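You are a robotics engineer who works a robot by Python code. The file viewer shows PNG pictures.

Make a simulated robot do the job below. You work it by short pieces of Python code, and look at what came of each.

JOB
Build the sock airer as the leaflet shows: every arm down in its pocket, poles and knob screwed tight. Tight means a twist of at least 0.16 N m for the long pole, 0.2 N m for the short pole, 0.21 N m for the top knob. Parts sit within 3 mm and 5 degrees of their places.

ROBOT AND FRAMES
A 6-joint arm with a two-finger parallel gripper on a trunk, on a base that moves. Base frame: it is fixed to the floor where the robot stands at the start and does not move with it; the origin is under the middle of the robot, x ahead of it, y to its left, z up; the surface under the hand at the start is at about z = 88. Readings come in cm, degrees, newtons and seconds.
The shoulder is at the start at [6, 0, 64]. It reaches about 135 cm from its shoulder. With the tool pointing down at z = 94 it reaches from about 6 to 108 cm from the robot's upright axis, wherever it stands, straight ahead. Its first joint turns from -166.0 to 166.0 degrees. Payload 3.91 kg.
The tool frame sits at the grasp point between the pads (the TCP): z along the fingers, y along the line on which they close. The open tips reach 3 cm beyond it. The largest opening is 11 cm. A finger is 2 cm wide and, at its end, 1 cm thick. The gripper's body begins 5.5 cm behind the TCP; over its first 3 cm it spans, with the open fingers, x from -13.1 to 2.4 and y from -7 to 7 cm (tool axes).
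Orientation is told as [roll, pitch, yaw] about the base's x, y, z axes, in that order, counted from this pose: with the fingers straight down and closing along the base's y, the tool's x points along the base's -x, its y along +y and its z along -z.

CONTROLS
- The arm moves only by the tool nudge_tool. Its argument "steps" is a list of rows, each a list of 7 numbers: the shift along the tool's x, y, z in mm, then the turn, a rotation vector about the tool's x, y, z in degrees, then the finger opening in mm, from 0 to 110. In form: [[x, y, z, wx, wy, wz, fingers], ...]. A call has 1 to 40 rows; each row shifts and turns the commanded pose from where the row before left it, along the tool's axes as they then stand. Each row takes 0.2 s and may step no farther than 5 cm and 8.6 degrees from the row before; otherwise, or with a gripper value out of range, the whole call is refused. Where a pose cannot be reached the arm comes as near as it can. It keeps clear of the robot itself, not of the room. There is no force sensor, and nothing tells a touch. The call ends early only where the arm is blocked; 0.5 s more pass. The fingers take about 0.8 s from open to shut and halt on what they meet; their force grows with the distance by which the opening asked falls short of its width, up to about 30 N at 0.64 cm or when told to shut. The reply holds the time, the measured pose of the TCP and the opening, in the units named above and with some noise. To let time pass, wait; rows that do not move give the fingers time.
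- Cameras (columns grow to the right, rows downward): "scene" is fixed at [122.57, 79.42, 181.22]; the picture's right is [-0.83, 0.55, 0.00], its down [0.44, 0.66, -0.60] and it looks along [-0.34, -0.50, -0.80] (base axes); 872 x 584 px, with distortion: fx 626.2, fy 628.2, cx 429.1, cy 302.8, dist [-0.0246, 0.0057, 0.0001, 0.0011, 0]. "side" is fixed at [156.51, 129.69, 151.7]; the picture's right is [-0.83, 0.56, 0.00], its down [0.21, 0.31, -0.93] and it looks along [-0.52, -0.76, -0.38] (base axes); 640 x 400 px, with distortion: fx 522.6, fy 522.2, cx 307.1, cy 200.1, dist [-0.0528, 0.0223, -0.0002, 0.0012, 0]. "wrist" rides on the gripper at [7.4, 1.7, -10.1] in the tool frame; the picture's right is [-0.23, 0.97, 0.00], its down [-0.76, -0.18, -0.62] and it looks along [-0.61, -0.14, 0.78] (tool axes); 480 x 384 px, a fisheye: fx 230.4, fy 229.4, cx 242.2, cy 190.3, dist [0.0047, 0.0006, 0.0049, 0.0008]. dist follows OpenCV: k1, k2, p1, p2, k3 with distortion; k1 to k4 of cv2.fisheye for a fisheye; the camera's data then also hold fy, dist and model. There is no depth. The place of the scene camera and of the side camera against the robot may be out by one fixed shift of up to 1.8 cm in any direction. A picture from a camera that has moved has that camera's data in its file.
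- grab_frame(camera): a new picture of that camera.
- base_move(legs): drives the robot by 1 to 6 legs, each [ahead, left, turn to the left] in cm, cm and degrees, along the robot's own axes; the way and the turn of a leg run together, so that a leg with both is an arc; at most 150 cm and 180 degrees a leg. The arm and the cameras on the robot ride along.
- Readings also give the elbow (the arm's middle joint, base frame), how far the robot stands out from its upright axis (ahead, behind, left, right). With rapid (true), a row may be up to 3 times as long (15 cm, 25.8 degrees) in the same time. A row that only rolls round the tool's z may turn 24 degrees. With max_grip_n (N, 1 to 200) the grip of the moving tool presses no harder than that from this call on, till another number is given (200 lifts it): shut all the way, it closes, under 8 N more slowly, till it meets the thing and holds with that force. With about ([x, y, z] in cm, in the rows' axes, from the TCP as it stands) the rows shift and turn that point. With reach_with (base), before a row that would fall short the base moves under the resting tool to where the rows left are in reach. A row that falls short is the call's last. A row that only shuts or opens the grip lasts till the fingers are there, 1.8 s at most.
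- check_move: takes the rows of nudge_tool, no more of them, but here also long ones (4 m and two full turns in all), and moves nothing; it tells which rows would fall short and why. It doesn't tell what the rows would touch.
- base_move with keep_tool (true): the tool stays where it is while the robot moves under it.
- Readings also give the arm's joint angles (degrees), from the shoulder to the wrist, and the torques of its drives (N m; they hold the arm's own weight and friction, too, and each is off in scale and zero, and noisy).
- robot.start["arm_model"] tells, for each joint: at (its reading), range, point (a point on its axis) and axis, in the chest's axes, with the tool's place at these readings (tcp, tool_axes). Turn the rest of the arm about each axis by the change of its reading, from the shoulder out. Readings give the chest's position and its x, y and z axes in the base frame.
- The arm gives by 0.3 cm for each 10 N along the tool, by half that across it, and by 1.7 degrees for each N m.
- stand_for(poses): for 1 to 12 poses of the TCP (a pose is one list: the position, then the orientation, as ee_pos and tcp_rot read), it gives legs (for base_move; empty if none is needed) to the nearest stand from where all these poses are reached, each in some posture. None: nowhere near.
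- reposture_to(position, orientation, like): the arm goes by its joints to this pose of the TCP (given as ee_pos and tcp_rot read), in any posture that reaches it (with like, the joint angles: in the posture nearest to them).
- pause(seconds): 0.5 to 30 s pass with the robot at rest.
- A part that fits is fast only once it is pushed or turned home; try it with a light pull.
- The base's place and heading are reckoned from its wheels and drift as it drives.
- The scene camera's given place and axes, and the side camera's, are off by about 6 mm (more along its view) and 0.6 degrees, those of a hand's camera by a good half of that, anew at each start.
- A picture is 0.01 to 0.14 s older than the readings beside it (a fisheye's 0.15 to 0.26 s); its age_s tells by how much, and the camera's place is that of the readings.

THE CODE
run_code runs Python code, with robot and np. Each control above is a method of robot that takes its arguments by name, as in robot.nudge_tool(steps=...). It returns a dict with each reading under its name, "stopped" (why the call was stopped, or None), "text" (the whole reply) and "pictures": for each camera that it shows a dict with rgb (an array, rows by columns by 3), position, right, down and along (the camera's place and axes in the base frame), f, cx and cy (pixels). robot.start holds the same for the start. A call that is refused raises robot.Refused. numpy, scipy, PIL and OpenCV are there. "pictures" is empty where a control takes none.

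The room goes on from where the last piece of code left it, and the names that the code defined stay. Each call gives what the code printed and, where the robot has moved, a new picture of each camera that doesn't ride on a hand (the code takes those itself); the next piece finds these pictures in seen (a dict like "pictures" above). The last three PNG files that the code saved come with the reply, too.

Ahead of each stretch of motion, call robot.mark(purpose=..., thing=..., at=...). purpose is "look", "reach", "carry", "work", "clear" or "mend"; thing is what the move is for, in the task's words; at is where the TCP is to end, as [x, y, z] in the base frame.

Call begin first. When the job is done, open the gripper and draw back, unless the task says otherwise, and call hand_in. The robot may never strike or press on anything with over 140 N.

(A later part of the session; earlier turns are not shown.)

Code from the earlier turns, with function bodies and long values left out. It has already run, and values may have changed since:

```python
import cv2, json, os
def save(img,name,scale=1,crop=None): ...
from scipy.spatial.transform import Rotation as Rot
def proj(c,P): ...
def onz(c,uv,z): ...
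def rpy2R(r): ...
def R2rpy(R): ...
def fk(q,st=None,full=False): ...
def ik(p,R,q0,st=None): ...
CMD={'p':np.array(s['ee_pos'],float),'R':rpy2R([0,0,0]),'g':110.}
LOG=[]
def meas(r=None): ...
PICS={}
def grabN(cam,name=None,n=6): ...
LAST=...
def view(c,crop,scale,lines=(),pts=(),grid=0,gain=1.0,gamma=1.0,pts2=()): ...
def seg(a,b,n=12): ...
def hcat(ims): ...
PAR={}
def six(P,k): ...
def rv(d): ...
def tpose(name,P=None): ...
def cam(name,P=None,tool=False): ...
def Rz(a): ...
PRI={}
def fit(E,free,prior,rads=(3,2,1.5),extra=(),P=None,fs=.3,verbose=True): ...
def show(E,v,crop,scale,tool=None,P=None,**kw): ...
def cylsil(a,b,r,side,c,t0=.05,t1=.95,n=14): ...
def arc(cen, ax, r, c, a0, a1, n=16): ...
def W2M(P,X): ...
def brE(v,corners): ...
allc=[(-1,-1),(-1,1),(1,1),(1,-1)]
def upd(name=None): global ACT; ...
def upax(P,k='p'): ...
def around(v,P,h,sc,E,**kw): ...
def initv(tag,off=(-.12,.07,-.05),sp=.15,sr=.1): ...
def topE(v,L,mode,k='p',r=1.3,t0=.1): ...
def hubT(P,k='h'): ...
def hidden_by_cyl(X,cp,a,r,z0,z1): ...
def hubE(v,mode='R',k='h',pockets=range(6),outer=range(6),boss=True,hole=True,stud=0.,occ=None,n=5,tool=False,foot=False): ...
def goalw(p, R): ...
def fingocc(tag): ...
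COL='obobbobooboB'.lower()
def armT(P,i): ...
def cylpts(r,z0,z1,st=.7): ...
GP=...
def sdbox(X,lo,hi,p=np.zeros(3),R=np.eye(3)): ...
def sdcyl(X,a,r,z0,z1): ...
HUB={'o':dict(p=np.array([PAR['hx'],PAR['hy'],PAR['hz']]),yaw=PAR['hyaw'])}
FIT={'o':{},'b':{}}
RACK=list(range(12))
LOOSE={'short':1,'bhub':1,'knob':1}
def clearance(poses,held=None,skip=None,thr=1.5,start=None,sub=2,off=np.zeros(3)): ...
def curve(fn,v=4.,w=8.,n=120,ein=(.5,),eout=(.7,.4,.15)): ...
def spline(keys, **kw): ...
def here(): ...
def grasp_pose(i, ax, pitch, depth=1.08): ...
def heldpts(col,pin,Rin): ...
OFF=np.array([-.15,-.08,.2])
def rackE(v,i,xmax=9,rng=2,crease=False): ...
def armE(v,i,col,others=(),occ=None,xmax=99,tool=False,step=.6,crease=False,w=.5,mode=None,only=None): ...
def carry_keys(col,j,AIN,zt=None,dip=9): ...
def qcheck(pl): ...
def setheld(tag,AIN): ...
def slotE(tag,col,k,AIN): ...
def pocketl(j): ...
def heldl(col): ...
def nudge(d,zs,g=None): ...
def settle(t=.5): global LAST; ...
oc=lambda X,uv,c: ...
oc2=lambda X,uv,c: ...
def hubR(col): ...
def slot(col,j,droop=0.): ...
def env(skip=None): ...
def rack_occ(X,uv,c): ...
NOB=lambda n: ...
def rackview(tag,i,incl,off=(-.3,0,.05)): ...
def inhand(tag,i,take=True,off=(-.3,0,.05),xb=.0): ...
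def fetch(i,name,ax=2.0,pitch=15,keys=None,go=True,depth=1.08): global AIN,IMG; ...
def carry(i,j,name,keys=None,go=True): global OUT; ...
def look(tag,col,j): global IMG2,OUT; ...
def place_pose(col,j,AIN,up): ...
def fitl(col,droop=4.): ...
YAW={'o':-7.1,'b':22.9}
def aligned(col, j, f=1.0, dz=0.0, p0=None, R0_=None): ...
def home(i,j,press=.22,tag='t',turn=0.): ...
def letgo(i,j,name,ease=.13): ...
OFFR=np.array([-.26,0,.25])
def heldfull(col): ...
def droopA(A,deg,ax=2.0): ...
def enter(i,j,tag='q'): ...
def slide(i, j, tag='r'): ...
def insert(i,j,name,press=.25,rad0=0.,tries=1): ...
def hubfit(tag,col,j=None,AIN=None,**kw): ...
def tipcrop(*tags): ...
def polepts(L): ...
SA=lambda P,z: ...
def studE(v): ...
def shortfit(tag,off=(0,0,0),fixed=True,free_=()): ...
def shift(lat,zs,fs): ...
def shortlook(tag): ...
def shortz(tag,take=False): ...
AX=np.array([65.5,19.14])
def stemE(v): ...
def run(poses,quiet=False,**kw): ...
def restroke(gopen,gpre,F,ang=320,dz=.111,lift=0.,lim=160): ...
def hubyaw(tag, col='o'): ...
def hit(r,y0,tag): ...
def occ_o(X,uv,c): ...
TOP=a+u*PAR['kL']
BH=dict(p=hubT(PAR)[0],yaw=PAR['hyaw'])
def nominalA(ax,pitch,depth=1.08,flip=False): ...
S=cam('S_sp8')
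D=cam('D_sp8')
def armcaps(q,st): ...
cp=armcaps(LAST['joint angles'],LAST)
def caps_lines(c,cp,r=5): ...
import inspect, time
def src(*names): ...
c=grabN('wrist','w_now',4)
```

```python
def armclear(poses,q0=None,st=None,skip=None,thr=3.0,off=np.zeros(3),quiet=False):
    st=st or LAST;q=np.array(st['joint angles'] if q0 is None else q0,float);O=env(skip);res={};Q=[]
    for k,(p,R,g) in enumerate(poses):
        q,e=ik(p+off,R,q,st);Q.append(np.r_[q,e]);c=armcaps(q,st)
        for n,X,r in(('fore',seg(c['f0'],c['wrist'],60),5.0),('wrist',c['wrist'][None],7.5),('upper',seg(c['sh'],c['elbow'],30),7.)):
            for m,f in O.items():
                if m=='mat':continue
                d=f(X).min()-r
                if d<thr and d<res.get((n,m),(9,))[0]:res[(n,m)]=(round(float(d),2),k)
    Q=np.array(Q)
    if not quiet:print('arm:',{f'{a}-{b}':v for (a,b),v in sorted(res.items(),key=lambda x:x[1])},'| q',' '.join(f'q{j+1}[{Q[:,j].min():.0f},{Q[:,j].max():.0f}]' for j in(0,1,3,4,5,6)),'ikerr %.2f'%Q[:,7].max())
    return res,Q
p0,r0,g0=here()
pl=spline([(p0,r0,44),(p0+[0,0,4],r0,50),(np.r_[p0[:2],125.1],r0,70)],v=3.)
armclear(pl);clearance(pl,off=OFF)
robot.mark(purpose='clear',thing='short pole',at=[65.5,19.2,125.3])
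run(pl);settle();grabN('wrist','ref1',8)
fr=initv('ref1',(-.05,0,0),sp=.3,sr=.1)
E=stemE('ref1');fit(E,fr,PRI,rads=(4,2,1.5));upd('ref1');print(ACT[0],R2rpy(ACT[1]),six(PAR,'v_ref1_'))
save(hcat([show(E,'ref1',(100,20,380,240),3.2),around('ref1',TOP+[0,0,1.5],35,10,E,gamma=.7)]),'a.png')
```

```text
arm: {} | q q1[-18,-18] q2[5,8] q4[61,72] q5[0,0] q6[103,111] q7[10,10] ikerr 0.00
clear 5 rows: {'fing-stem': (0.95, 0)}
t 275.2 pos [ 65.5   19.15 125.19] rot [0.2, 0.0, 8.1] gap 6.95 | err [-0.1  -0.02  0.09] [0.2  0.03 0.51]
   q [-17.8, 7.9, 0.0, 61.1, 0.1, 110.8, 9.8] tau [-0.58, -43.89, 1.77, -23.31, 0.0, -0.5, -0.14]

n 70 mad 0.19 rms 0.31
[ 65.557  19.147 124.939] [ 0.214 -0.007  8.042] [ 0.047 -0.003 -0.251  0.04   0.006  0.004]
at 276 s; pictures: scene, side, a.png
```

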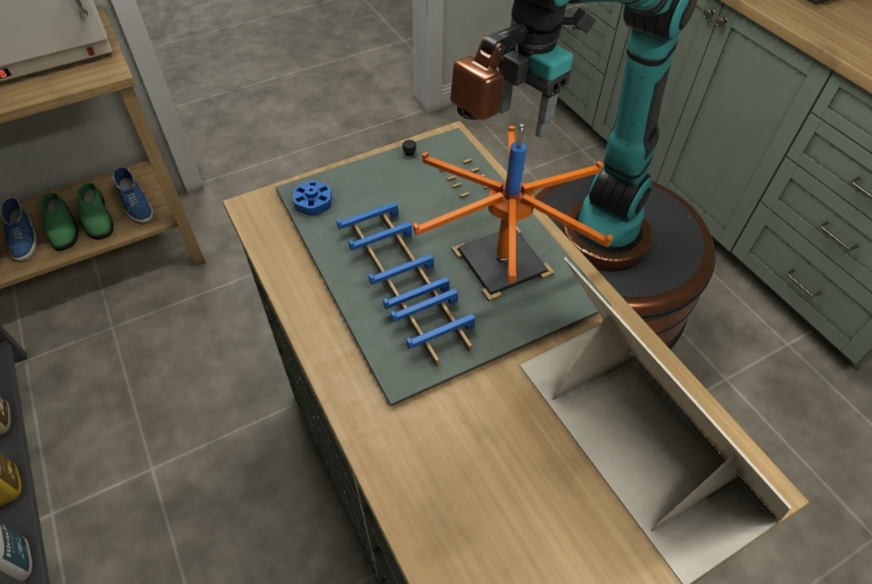

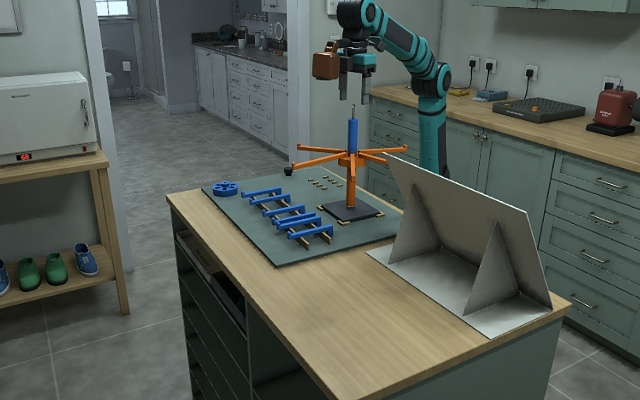

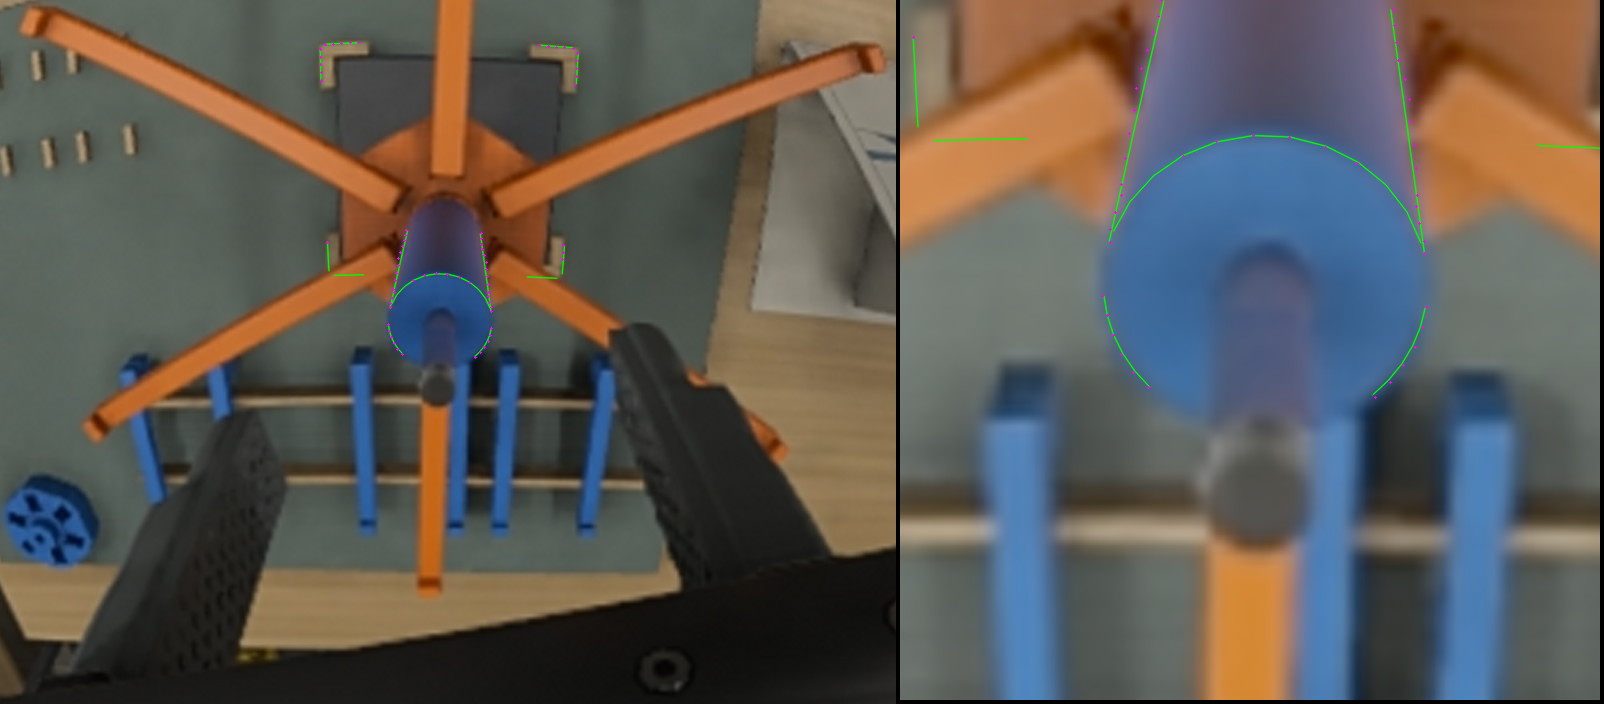

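```python
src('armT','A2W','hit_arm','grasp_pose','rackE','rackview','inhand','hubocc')
_armT=armT
def armT(P,i):
    if isinstance(i,str) and i[0] in 'FG':
        return np.array([P[i+'x'],P[i+'y'],P[i+'z']]),Rz(P[i+'t'])@rv([P[i+'r'],P[i+'p'],0])
    return _armT(P,i)
for j in range(6):
    p,R=slot('o',j,4.);k=f'F{j}';PAR.update({k+'x':p[0],k+'y':p[1],k+'z':p[2],k+'t':HUB['o']['yaw']+60*j,k+'r':0.,k+'p':4.})
    for s,sd in zip('xyztrp',(.08,.08,.05,2,1,1.5)):PRI[k+s]=(PAR[k+s],sd)
def stemocc(X,uv,c,top=121.6):
    return hidden_by_cyl(X,c['position'],np.r_[AX,0],1.55,106,117.4)|hidden_by_cyl(X,c['position'],np.r_[AX,0],.6,117,top)
def tierE(v,js=range(6),occ=None,step=1.0):
    E=[]
    for j in js:
        E+=armE(v,f'F{j}','o',occ=lambda X,uv,c:(np.linalg.norm(X[:,:2]-AX,axis=1)<5.5)|stemocc(X,uv,c)|(occ(X,uv,c) if occ else False),only=lambda n:'bx' in n or 'by1' in n or 'bz1' in n,step=step)
    return E
print([ (k,type(v)) for k,v in PICS['ref1'].items()])
```

```text
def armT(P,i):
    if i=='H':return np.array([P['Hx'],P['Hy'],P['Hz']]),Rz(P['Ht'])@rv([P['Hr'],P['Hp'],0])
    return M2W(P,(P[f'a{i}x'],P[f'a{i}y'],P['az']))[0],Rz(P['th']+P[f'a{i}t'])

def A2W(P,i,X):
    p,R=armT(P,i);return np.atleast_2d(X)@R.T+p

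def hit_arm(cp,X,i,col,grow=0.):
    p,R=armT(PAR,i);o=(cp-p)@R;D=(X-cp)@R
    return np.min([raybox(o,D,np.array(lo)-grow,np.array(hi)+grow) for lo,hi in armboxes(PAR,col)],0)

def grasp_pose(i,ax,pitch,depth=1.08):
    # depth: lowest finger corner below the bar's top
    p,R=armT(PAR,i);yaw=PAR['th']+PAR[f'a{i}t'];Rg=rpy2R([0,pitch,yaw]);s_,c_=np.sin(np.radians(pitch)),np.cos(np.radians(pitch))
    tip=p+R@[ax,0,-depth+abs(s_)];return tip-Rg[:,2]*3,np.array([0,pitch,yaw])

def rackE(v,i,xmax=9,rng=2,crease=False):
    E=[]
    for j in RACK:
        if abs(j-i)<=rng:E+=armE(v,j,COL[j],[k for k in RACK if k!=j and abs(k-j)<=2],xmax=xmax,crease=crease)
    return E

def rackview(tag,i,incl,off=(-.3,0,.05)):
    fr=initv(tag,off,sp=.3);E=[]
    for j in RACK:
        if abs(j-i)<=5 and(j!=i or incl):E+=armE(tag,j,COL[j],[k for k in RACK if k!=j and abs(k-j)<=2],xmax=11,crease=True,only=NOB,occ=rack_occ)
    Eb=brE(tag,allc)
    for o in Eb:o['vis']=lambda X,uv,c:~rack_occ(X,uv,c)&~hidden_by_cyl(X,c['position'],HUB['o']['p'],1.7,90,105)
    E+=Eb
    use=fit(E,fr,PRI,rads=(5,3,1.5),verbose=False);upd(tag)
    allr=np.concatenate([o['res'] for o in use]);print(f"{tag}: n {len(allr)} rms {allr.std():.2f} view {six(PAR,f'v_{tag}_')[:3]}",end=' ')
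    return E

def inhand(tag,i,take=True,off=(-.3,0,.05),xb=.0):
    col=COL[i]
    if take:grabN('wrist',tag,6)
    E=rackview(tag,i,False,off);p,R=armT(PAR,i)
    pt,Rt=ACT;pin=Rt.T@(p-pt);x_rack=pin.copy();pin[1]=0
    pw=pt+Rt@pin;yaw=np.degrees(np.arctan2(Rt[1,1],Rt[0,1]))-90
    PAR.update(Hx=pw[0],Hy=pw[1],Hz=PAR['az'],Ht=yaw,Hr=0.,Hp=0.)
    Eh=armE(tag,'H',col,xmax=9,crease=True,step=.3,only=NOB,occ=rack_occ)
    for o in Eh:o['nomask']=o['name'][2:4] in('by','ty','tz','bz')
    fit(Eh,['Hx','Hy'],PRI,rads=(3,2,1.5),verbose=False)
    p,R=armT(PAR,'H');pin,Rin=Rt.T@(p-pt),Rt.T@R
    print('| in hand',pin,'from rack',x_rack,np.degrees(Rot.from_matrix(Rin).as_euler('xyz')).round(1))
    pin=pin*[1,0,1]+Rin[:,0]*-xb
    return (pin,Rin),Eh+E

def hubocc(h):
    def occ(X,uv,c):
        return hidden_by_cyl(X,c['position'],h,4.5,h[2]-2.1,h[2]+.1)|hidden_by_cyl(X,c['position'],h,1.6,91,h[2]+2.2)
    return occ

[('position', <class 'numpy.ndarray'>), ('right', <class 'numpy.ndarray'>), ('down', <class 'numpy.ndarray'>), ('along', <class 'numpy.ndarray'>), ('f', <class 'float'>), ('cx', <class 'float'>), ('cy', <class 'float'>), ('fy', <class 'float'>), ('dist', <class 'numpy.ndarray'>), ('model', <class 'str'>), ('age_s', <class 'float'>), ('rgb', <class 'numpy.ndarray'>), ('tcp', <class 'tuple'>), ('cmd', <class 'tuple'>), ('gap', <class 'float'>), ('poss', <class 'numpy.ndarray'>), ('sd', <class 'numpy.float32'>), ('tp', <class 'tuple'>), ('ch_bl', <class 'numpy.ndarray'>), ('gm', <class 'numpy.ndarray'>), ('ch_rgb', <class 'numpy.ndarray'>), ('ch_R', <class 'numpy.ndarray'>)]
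at 276 s; pictures: none, as the robot has not moved
```

```python
def rackall(tag,occ=None,skip=()):
    E=[]
    oc_=lambda X,uv,c:rack_occ(X,uv,c)|stemocc(X,uv,c)|(occ(X,uv,c) if occ else False)
    for j in RACK:
        if j not in skip:E+=armE(tag,j,COL[j],[k for k in RACK if k!=j and abs(k-j)<=2],xmax=12.2,crease=True,only=NOB,occ=oc_,step=1.)
    Eb=brE(tag,allc)
    for o in Eb:o['vis']=lambda X,uv,c:~oc_(X,uv,c)
    return E+Eb
def qstudE(v,ztip='qtip'):
    E=[]
    U=lambda P,z:upax(P,'q')[0]+upax(P,'q')[1]*(z-P['qz'])
    for sd in(1,-1):E.append(dict(v=v,sil=1,name='stud',mode='bl',f=lambda P,c,sd=sd:cylsil(U(P,117.6),U(P,120.),P['rs2'],sd,c,.1,.9,6)))
    E.append(dict(v=v,sil=1,name='tipf',mode='rgb',f=lambda P,c:arc(U(P,P['qtip']),(0,0,1),P['rtip'],c,110,250,9)))
    return E
PAR.update(qtip=121.55,rs2=.35,rtip=.3)
fr=initv('w_now',(-.05,0,0),sp=.3,sr=.1)+initv('ref1',(-.05,0,0),sp=.3,sr=.1)
grabN('scene','S_ref1',6)
E=[]
for v in('w_now','ref1'):E+=topE(v,'kL','bl',k='q')+tierE(v)+rackall(v)
E+=tierE('S_ref1',js=(0,1,2,5))
free=fr+[f'F{j}{s}' for j in range(6) for s in 'xyztp']
fit(E,free,PRI,rads=(4,2,1.5))
for v in('w_now','ref1'):print(six(PAR,f'v_{v}_'),tpose(v)[0])
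save(show(E,'ref1',(60,0,420,240),4),'a.png')
```

```text
F0x=67.522(0.05) F0y=18.867(0.06) F0z=108.047(0.05) F0t=-8.230(0.34) F0p=4.830(0.41) F1x=66.768(0.06) F1y=20.834(0.07) F1z=108.060(0.05) F1t=52.223(0.27) F1p=3.734(0.62) F2x=64.673(0.04) F2y=21.179(0.06) F2z=108.056(0.05) F2t=111.605(0.21) F2p=4.306(0.33) F3x=63.470(0.08) F3y=19.444(0.06) F3z=108.052(0.05) F3t=171.751(0.63) F3p=3.811(1.48) F4x=64.243(0.06) F4y=17.531(0.07) F4z=108.046(0.05) F4t=231.983(0.23) F4p=4.659(0.71) F5x=66.285(0.05) F5y=17.256(0.06) F5z=108.056(0.05) F5t=291.860(0.23) F5p=4.404(0.34)
n 770 mad 0.22 rms 0.42
[-0.068  0.114 -0.13   0.087  0.056  0.106] [ 65.512  19.254 117.4  ]
[ 0.023  0.003 -0.164  0.024  0.007  0.04 ] [ 65.533  19.153 125.026]
at 276 s; pictures: a.png
```

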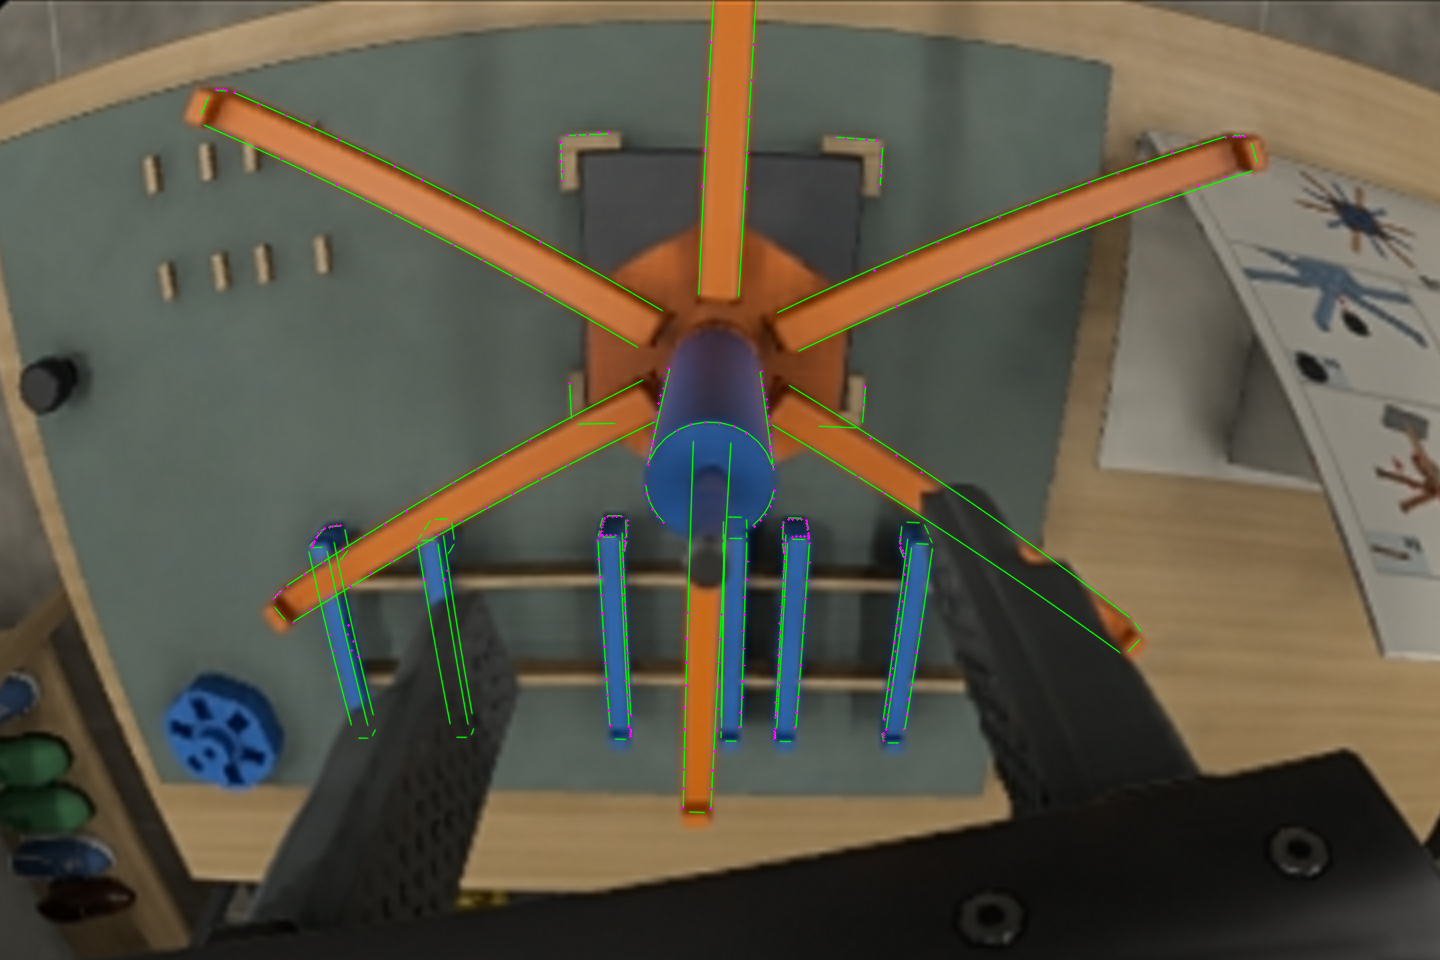

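```python
upd('ref1')
h=here();pg=BH['p']+[0,0,1.3];rg=np.array([0,0,0.]);ph=pg+[0,0,3.6]
K_=[h,(h[0]+[0.5,-1.0,1.5],h[1],78),(np.r_[h[0][:2]*.65+pg[:2]*.35,126.],h[1]*.6,94),(np.r_[h[0][:2]*.05+pg[:2]*.95,112.],rg,95),(ph+[0,0,4]-OFFR,rg,95),(ph-OFFR,rg,95)]
pl=spline(K_);res=clearance(pl,off=OFF,thr=2.5);armclear(pl,off=OFF)
if all(v[0]>.45 for v in res.values()):
    robot.mark(purpose='reach',thing='blue hub',at=pg.round(1).tolist())
    run(pl);settle();grabN('wrist','bh1',6)
    PAR.update(hx=BH['p'][0],hy=BH['p'][1],hz=BH['p'][2],hyaw=BH['yaw'],ha=0.,hbb=0.)
    fr=initv('bh1',(-.26,0,.05),sp=.3,sr=.08);PRI['hyaw']=(0,3)
    E=hubE('bh1','B',n=6,foot=True)
    fit(E,fr+['hyaw'],PRI,rads=(6,4,2,1.5));upd('bh1');print(six(PAR,'v_bh1_'),ACT[0]-ph,R2rpy(ACT[1]))
    save(hcat([around('bh1',BH['p'],80,5,E),view(cam('bh1'),(0,0,480,384),800/384)]),'a.png')
```

```text
clear 18 rows: {'fing-bhub': (0.6, 17), 'fing-stem': (1.89, 1)}
arm: {} | q q1[-16,11] q2[9,25] q4[53,68] q5[0,0] q6[86,113] q7[-11,9] ikerr 0.00
t 280.5 pos [ 89.23 -16.33  96.3 ] rot [0.1, 0.1, 0.5] gap 9.45 | err [0.298 0.335 0.28 ] [0.1 0.1 0.5]
   q [11.1, 25.2, 0.0, 67.8, 0.1, 86.8, -11.6] tau [-0.66, -68.08, 1.27, -25.83, 0.13, -0.37, -0.08]
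hyaw=-0.005(0.20)
n 189 mad 0.1 rms 0.16
[-0.144  0.238  0.134  0.003 -0.005 -0.   ] [0.424 0.563 0.164] [0.198 0.135 0.444]
at 281 s; pictures: scene, side, a.png
```

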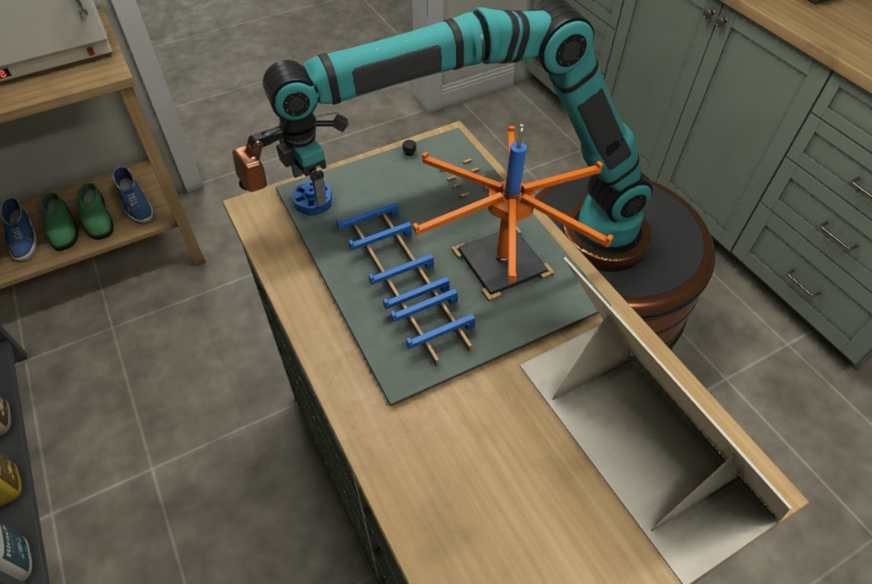

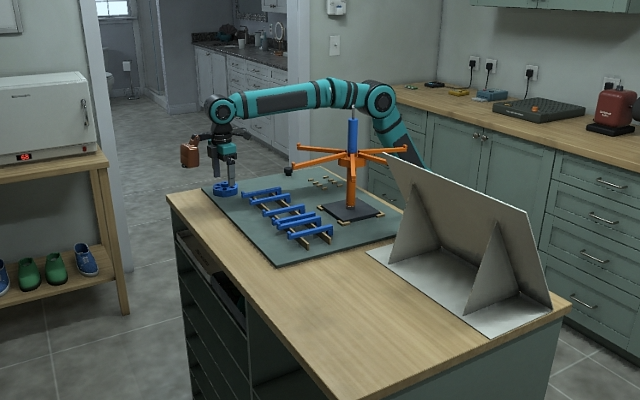

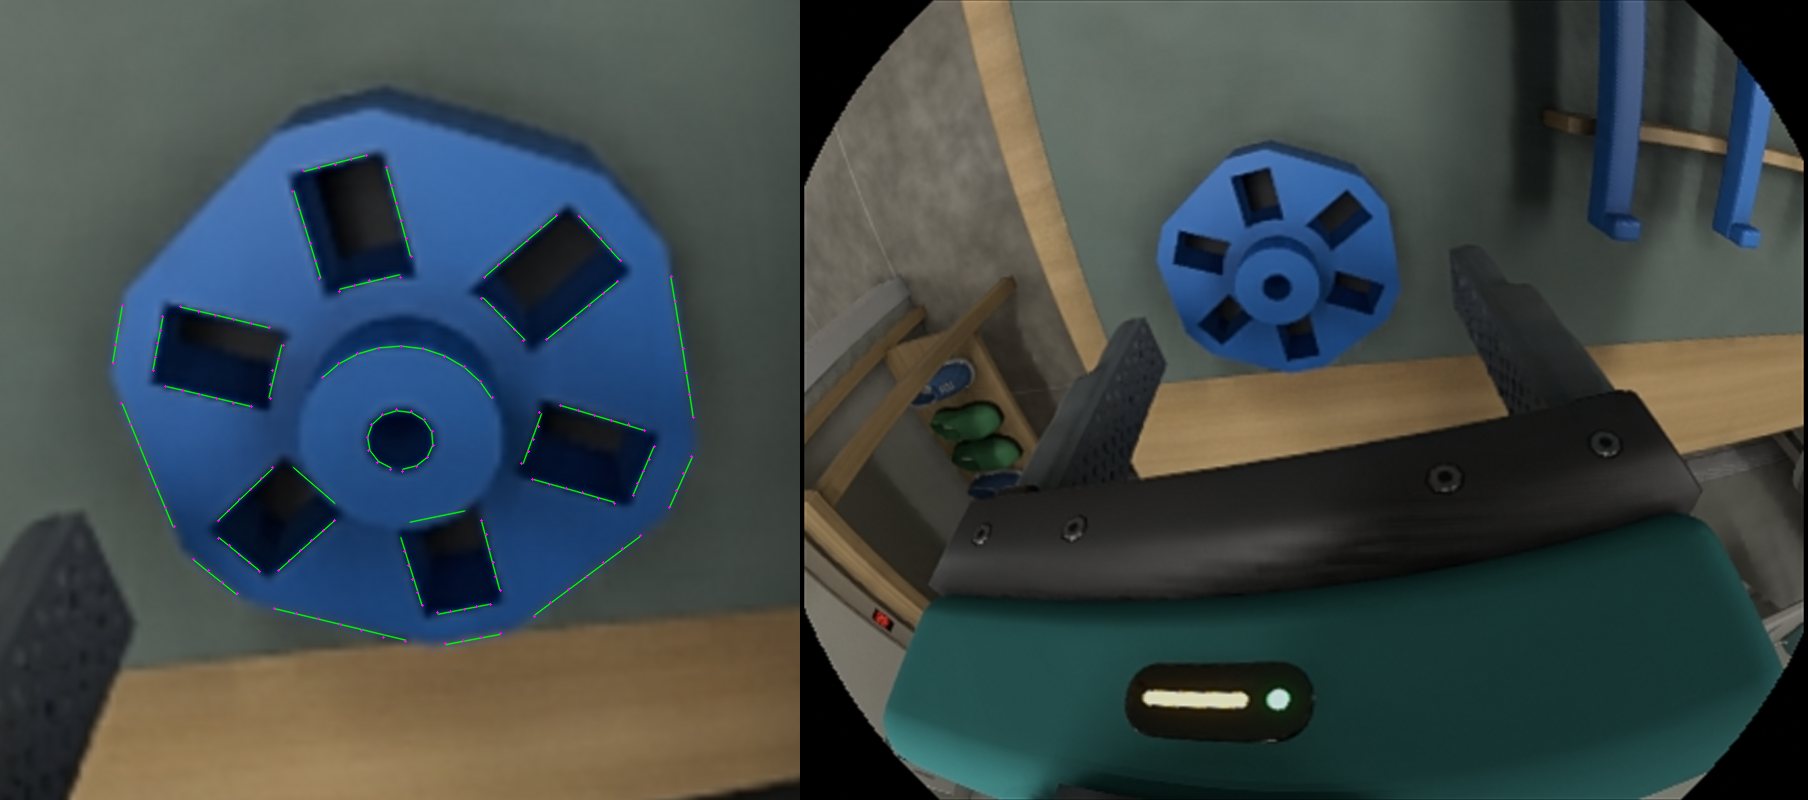

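```python
CMD['R']=Rz(.47)@CMD['R'];CMD['p']=CMD['p']+[.3,.33,.05]
p,R=goalw(pg,rpy2R(rg));h=here()
pl=spline([h,(p+[0,0,2.4],rg,95),(p+[0,0,1],rg,92),(p,rg,90)],v=1.5,ein=(),eout=(.5,))
run(pl+[(p,rpy2R(rg),0)]);settle();grabN('wrist','bh2',8)
v=six(PAR,'v_bh1_')[:3];fr=initv('bh2',v,sp=.3,sr=.08)
E=hubE('bh2','B',n=6,occ=fingocc('bh2'));PRI['hyaw']=(0,3);PRI['ha']=(0,1);PRI['hbb']=(0,1)
fit(E,fr[:3]+['hyaw','ha','hbb'],PRI,rads=(6,4,2,1.5));upd('bh2')
hp_,hR_=hubT(PAR);HIN=ACT[1].T@(hp_-ACT[0]);HRIN=ACT[1].T@hR_
print(six(PAR,'v_bh2_'),'hub in hand',HIN,Rot.from_matrix(HRIN@rpy2R([0,0,0])).as_rotvec()*57.3)
save(around('bh2',BH['p'],90,5,E),'a.png')
```

```text
t 283.1 pos [ 88.99 -16.73  92.42] rot [0.1, -0.1, -0.2] gap 7.82 | err [0.183 0.168 0.114] [ 0.1 -0.1 -0.2]
   q [11.6, 24.9, 0.0, 72.3, 0.1, 82.4, -11.4] tau [-1.43, -67.64, 1.66, -26.41, -0.01, -0.35, -0.1]
hyaw=-0.122(0.18) ha=0.100(0.32) hbb=0.051(0.31)
n 165 mad 0.15 rms 0.25
[-0.334  0.076  0.191  0.     0.     0.   ] hub in hand [-0.013 -0.012  1.241] [ 0.135  0.221 -0.136]
at 284 s; pictures: scene, side, a.png
```

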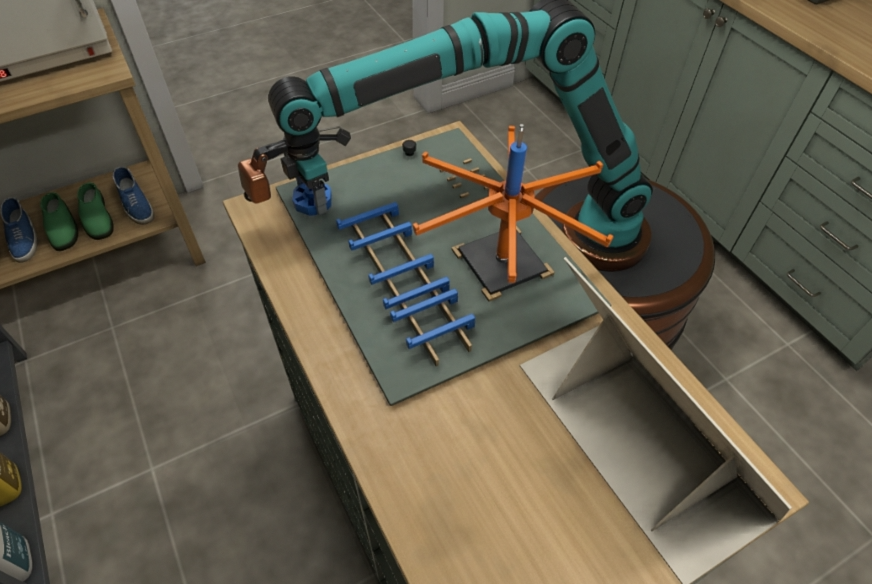

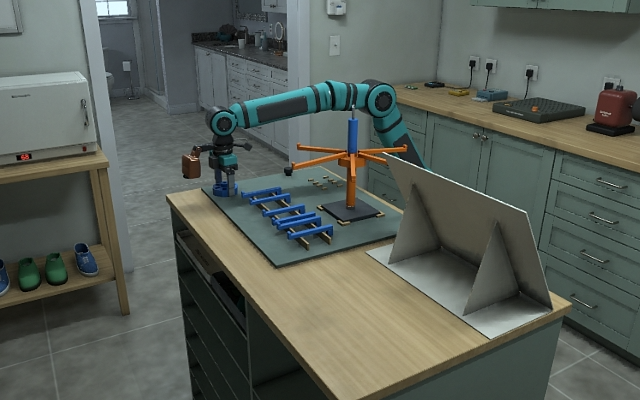

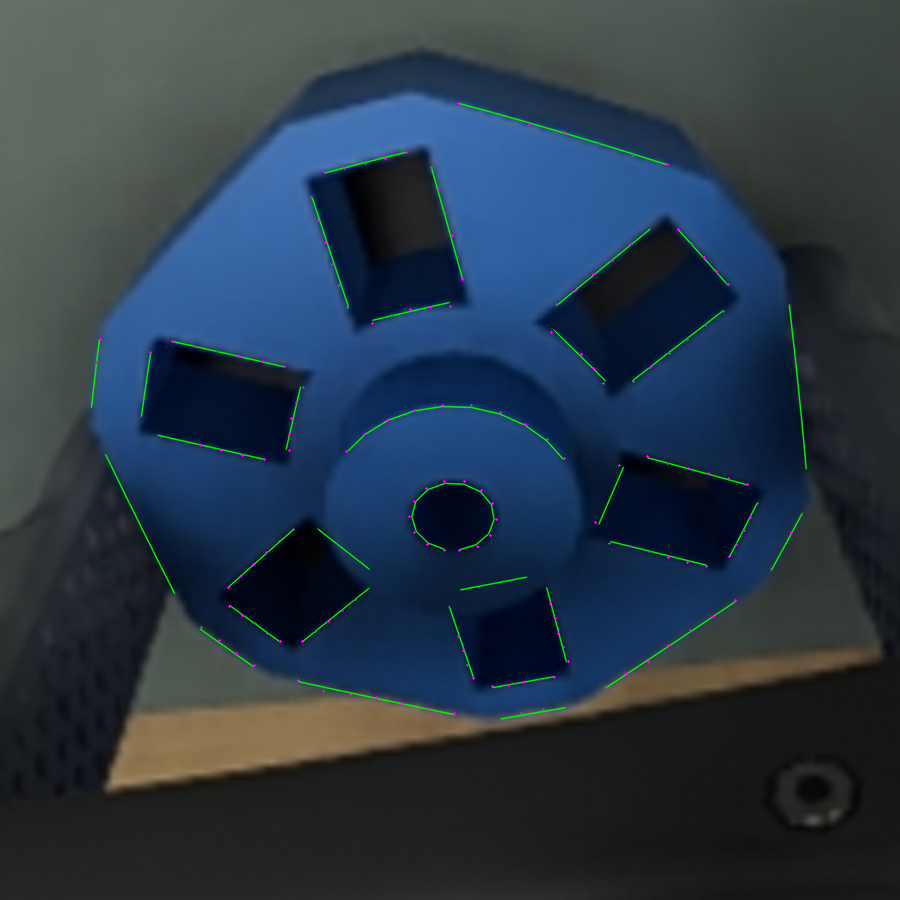

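```python
LOOSE['bhub']=0
held=cylpts(4.25,HIN[2],HIN[2]+2.06)
h=here();pt=np.array([65.52,19.17,125.5]);rt=np.array([0,0,22.])
K_=[h,(h[0]+[0,0,5],h[1],0),(np.r_[h[0][:2]*.9+pt[:2]*.1,113.],rt*.2,0),(np.r_[h[0][:2]*.45+pt[:2]*.55,126.5],rt*.7,0),(np.r_[h[0][:2]*.03+pt[:2]*.97,127.],rt,0),(pt,rt,0)]
pl=spline(K_);res=clearance(pl,held,thr=2.5);_,Q=armclear(pl)
def heldocc(tag):
    def occ(X,uv,c):
        p,R=tpose(tag);m=np.zeros(c['rgb'].shape[:2],np.uint8)
        cv2.fillConvexPoly(m,cv2.convexHull(np.round(proj(c,cylpts(4.4,HIN[2]-.1,HIN[2]+2.2)@R.T+p)).astype(np.int32)),1)
        return m[uv[:,1].round().astype(int).clip(0,m.shape[0]-1),uv[:,0].round().astype(int).clip(0,m.shape[1]-1)]>0
    return occ
def hubover(tag,off=(-.02,0,-.1)):
    settle();grabN('wrist',tag,8);fr=initv(tag,off,sp=.2,sr=.1);oc_=heldocc(tag)
    E=tierE(tag,occ=oc_,step=.6)+rackall(tag,occ=oc_)
    fit(E,fr,PRI,rads=(4,2,1.5));upd(tag);p,R=ACT
    hb_=p+R@(HIN+[0,0,2.06]);print('view',six(PAR,f'v_{tag}_'),'hub bottom - stud tip',hb_-[65.486,19.145,121.55],'rpy',R2rpy(R));return E,hb_
if all(v[0]>.45 or (k[1]=='mat' and v[1]==0) for k,v in res.items()) and Q[:,5].max()<114:
    robot.mark(purpose='carry',thing='blue hub',at=[65.5,19.15,120.7])
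    run(pl);E,hb_=hubover('bh3')
    grabN('scene','S_bh3',5);grabN('side','D_bh3',5)
    st_=[seg((65.486,19.145,117.4),(65.486,19.145,121.55))]
    save(hcat([show(E,'bh3',(60,0,420,260),3),around('S_bh3',np.array([65.5,19.1,121]),39,10,[]),]),'a.png')
```

```text
clear 18 rows: {'held-mat': (0.7, 0), 'fing-stem': (0.96, 17), 'fing-mat': (1.0, 0), 'held-stem': (1.74, 15)}
arm: {} | q q1[-18,12] q2[8,25] q4[49,70] q5[-0,-0] q6[84,114] q7[-14,-4] ikerr 0.00
at 284 s; pictures: none, as the robot has not moved
```

```python
K_=[h,(h[0]+[0,0,5],h[1],0),(np.r_[h[0][:2]*.88+pt[:2]*.12,111.],rt*.2,0),(np.r_[h[0][:2]*.45+pt[:2]*.55,124.]-[2,0,0],rt*.7,0),(np.r_[h[0][:2]*.06+pt[:2]*.94,126.8],rt,0),(pt,rt,0)]
pl=spline(K_);res=clearance(pl,held,thr=2.5,sub=4);_,Q=armclear(pl);print(np.array([x[0] for x in pl[-9:]]),Q[-9:,5].round(1))
if all(v[0]>.45 or (k[1]=='mat' and v[1]==0) for k,v in res.items()) and Q[:,5].max()<113.6:
    robot.mark(purpose='carry',thing='blue hub',at=[65.5,19.15,120.7])
    run(pl);E,hb_=hubover('bh3')
    grabN('scene','S_bh3',5);grabN('side','D_bh3',5)
    save(hcat([show(E,'bh3',(60,0,420,260),3),around('S_bh3',np.array([65.5,19.1,121]),39,10,[]),]),'a.png')
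```

```text
clear 18 rows: {'held-mat': (0.19, 0), 'fing-mat': (0.49, 0), 'fing-stem': (0.96, 17), 'held-stem': (1.22, 15)}
arm: {} | q q1[-18,12] q2[8,25] q4[57,71] q5[-0,-0] q6[84,112] q7[-14,-4] ikerr 0.00
[[ 76.989  -0.747 120.593]
 [ 75.057   2.082 122.353]
 [ 73.164   5.086 123.849]
 [ 71.34    8.281 124.992]
 [ 69.61   11.647 125.707]
 [ 67.847  15.05  126.101]
 [ 66.561  17.417 126.039]
 [ 65.803  18.718 125.721]
 [ 65.52   19.17  125.5  ]] [107.9 109.4 110.6 111.6 112.1 112.2 112.  111.4 111.1]
t 288.6 pos [ 65.51  18.97 125.63] rot [-0.1, 0.0, 21.7] gap 7.82 | err [-0.01 -0.2   0.13] [-0.09 -0.04 -0.3 ]
   q [-17.7, 7.8, 0.0, 60.7, -0.1, 111.2, -4.0] tau [-1.2, -43.38, 1.61, -23.58, 0.02, -0.46, -0.14]

n 222 mad 0.16 rms 0.29
view [-0.126 -0.06  -0.118  0.056  0.031  0.066] hub bottom - stud tip [-0.101 -0.243  0.661] rpy [-0.042 -0.077 21.746]
at 289 s; pictures: scene, side, a.png
```

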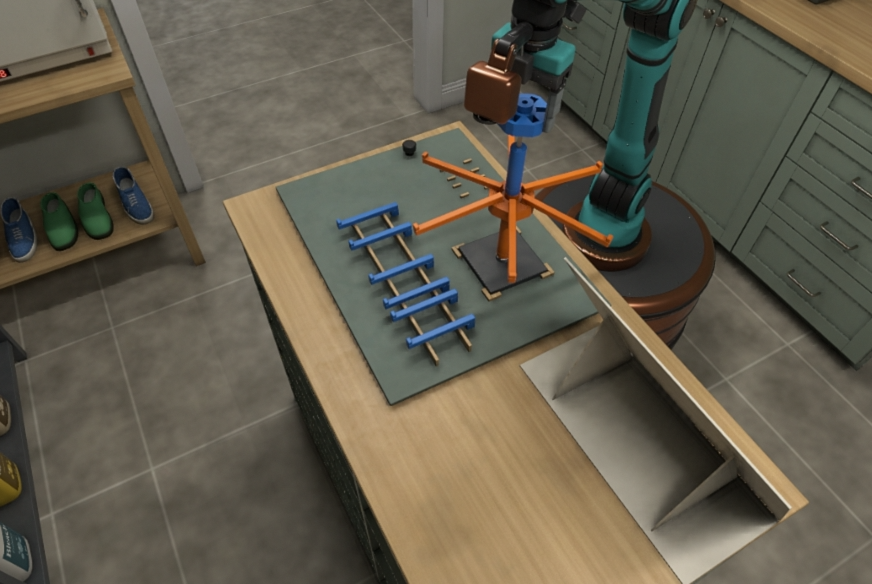

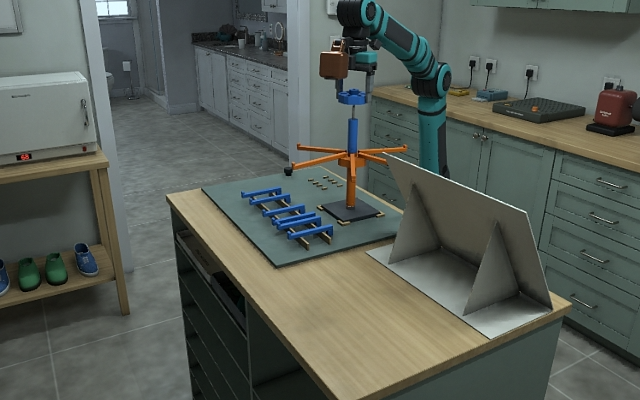

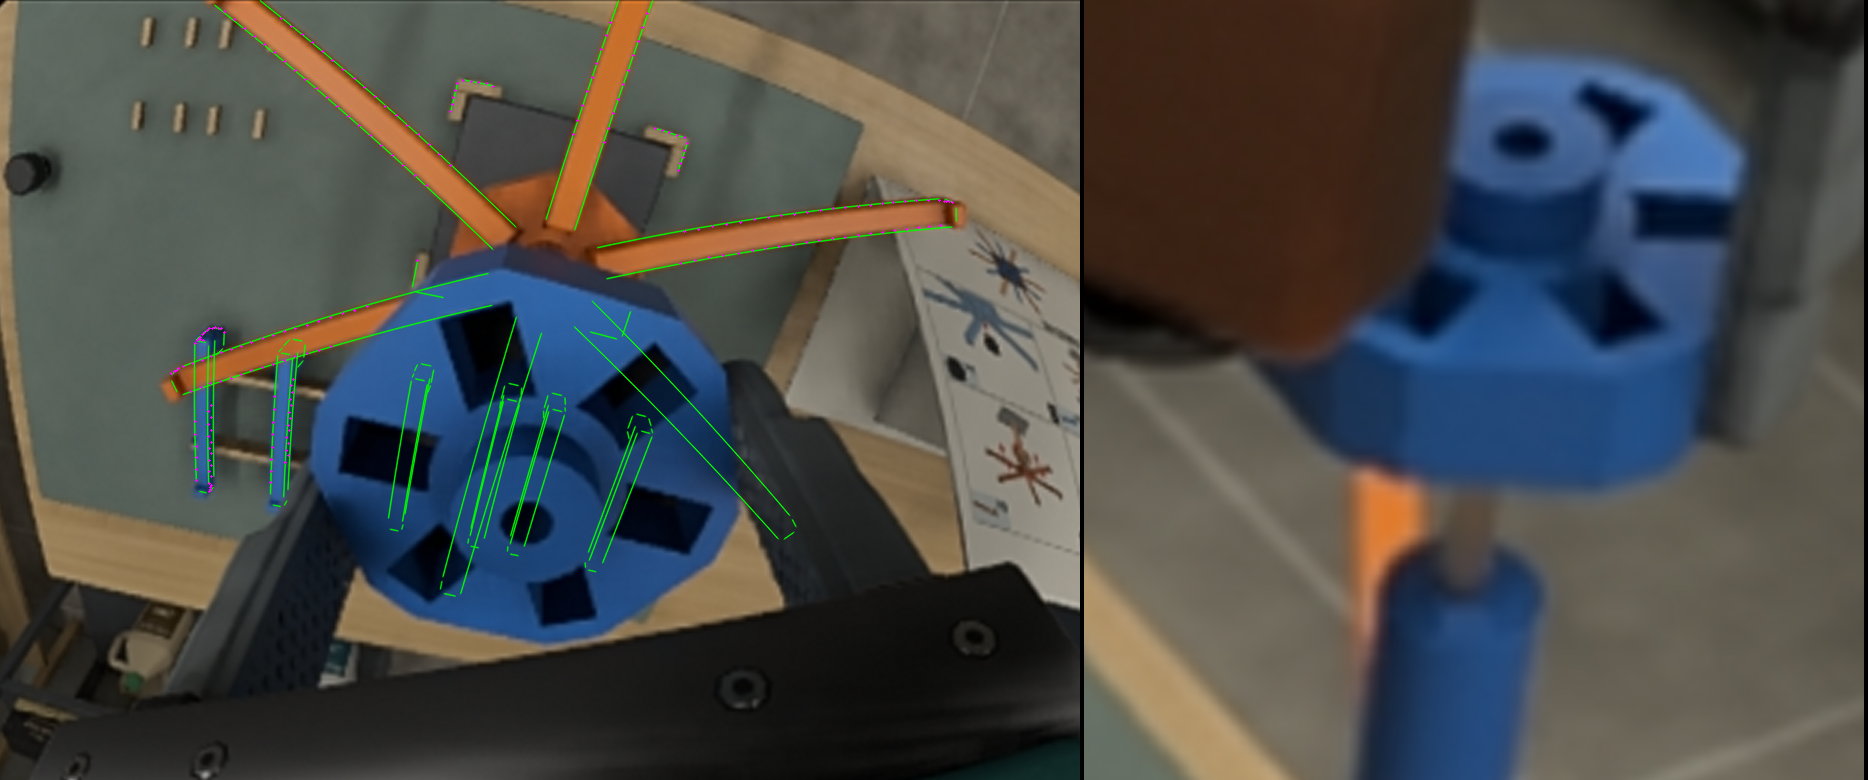

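```python
shift((.08,.2),(-.05,-.15,-.3,-.42),(.5,1,1,1));E,hb_=hubover('bh4')
```

```text
t 290.3 pos [ 65.42  19.26 125.11] rot [-0.1, 0.0, 21.7] gap 7.82 | err [-0.18 -0.11  0.03] [-0.09 -0.04 -0.3 ]
   q [-18.0, 7.7, 0.0, 61.4, -0.1, 110.7, -3.8] tau [-0.42, -43.7, 1.88, -23.8, 0.23, -0.42, -0.27]

n 223 mad 0.16 rms 0.29
view [-0.031 -0.079 -0.064  0.053  0.012  0.053] hub bottom - stud tip [-0.064  0.016  0.184] rpy [-0.087 -0.087 21.731]
at 291 s; pictures: scene, side
```

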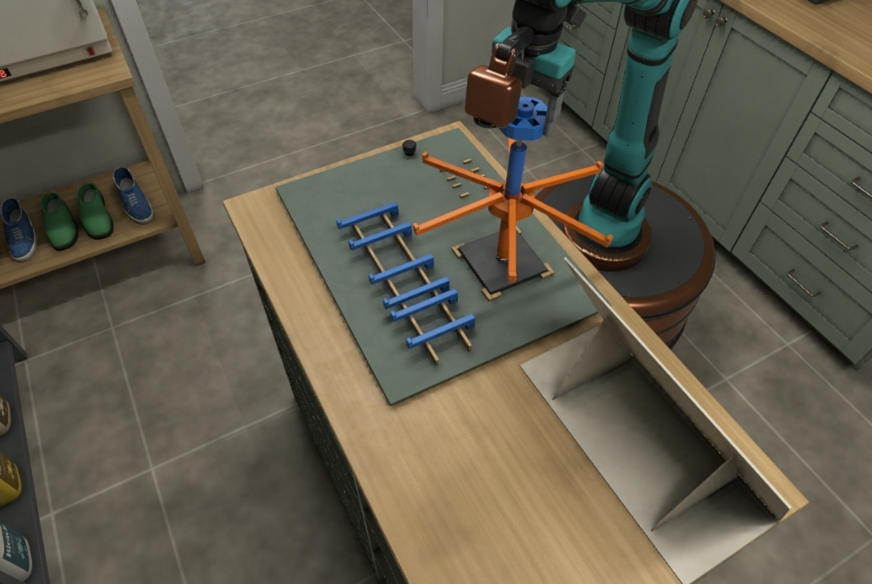

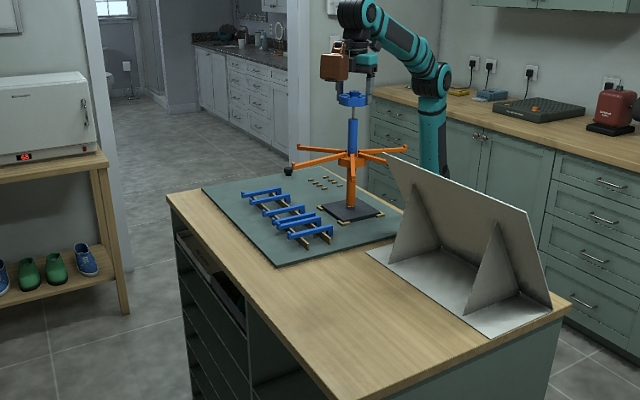

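```python
shift((.04,0),(-.08,-.2,-.35,-.5,-.62),(.6,1,1,1,1));E,hb_=hubover('bh5')
def hubin(tag):
    p,R=tpose(tag);h_=p+R@HIN;r=R2rpy(R);PAR.update(hx=h_[0],hy=h_[1],hz=h_[2],hyaw=r[2],ha=0,hbb=0)
    for k in('hyaw',):PRI[k]=(PAR[k],3)
    PRI['ha']=(0,2);PRI['hbb']=(0,2)
    Eh=hubE(tag,'B',n=6,occ=fingocc(tag));fit(Eh,['hx','hy','hz','hyaw','ha','hbb'],PRI,rads=(4,2,1.5));print('in hand',R.T@(hubT(PAR)[0]-p),'was',HIN);return Eh
Eh=hubin('bh5')
```

```text
t 292.0 pos [ 65.59  19.28 124.44] rot [-0.1, 0.0, 21.7] gap 7.82 | err [-0.05 -0.09 -0.02] [-0.09 -0.04 -0.3 ]
   q [-18.0, 7.5, 0.0, 62.2, -0.1, 110.0, -3.8] tau [-0.86, -43.69, 1.44, -22.88, 0.09, -0.46, -0.14]

n 224 mad 0.2 rms 0.32
view [-0.088 -0.025  0.016  0.04   0.022  0.036] hub bottom - stud tip [ 0.027  0.093 -0.376] rpy [-0.038 -0.066 21.723]
hx=65.515(0.02) hy=19.240(0.01) hz=123.229(0.03) hyaw=21.853(0.18) ha=0.147(0.32) hbb=0.227(0.32)
n 173 mad 0.14 rms 0.21
in hand [-0.018 -0.013  1.247] was [-0.013 -0.012  1.241]
at 292 s; pictures: scene, side
```

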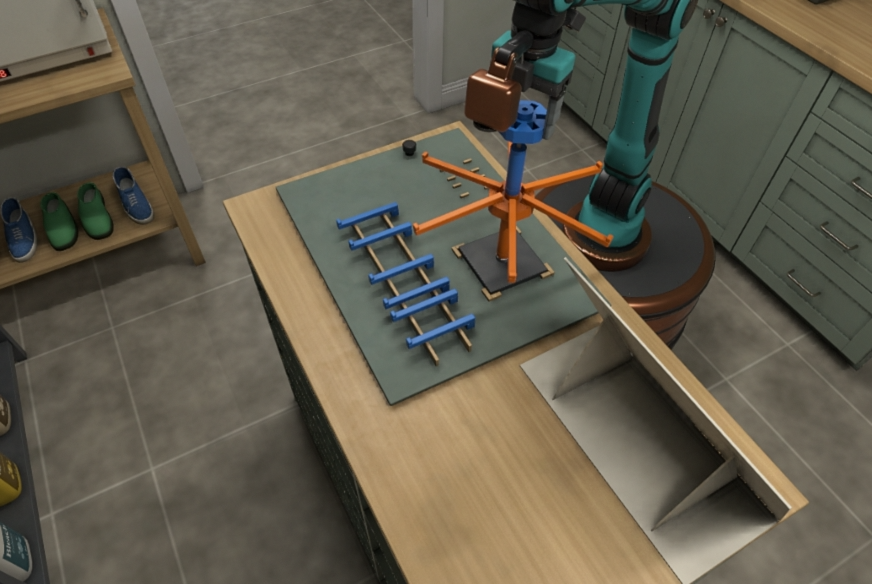

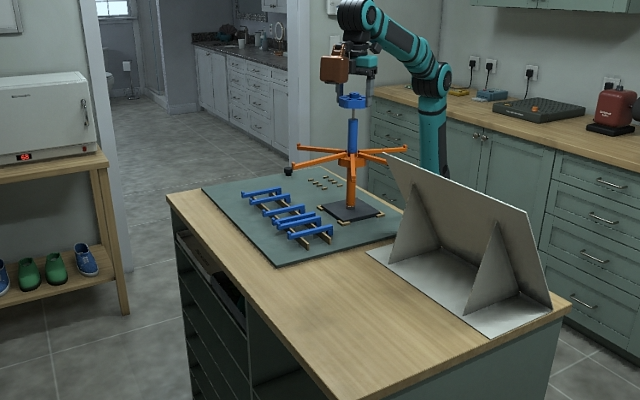

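```python
shift((-.02,-.06),(-.15,-.4,-.7,-1.0),(.6,1,1,1));
p,_=meas()
if p[2]-CMD['p'][2]<.2 and LAST['joint torques'][1]<-40:
    shift((0,0),(-.4,-1.1,-1.8,-2.35,-2.7,-2.9),(1,)*6)
E,hb_=hubover('bh6');print('bottom above shoulder',hb_[2]-117.365);Eh=hubin('bh6')
save(show(E+Eh,'bh6',(60,0,420,280),3),'a.png')
```

```text
t 293.7 pos [ 65.57  19.06 123.59] rot [-0.1, -0.1, 21.7] gap 7.82 | err [-0.05 -0.25  0.13] [-0.06 -0.13 -0.3 ]
   q [-17.9, 7.0, 0.0, 64.1, -0.1, 108.7, -3.9] tau [-0.28, -44.5, 1.39, -23.88, -0.04, -0.23, -0.19]
t 295.1 pos [ 65.64  19.28 120.83] rot [0.0, -0.1, 21.7] gap 7.82 | err [ 0.02 -0.03  0.27] [ 0.04 -0.09 -0.3 ]
   q [-17.9, 5.9, 0.0, 68.6, 0.0, 105.2, -3.9] tau [0.92, -39.2, 2.1, -22.37, -0.21, -0.14, -0.21]

n 220 mad 0.26 rms 0.39
view [-0.093 -0.1   -0.066  0.044 -0.014  0.064] hub bottom - stud tip [ 0.084  0.025 -4.087] rpy [ 0.058 -0.139 21.745]
bottom above shoulder 0.09799975982670617
hx=65.571(0.02) hy=19.171(0.01) hz=119.519(0.04) hyaw=21.813(0.18) ha=0.042(0.33) hbb=0.354(0.33)
n 169 mad 0.13 rms 0.28
in hand [-0.019 -0.009  1.245] was [-0.013 -0.012  1.241]
at 296 s; pictures: scene, side, a.png
```

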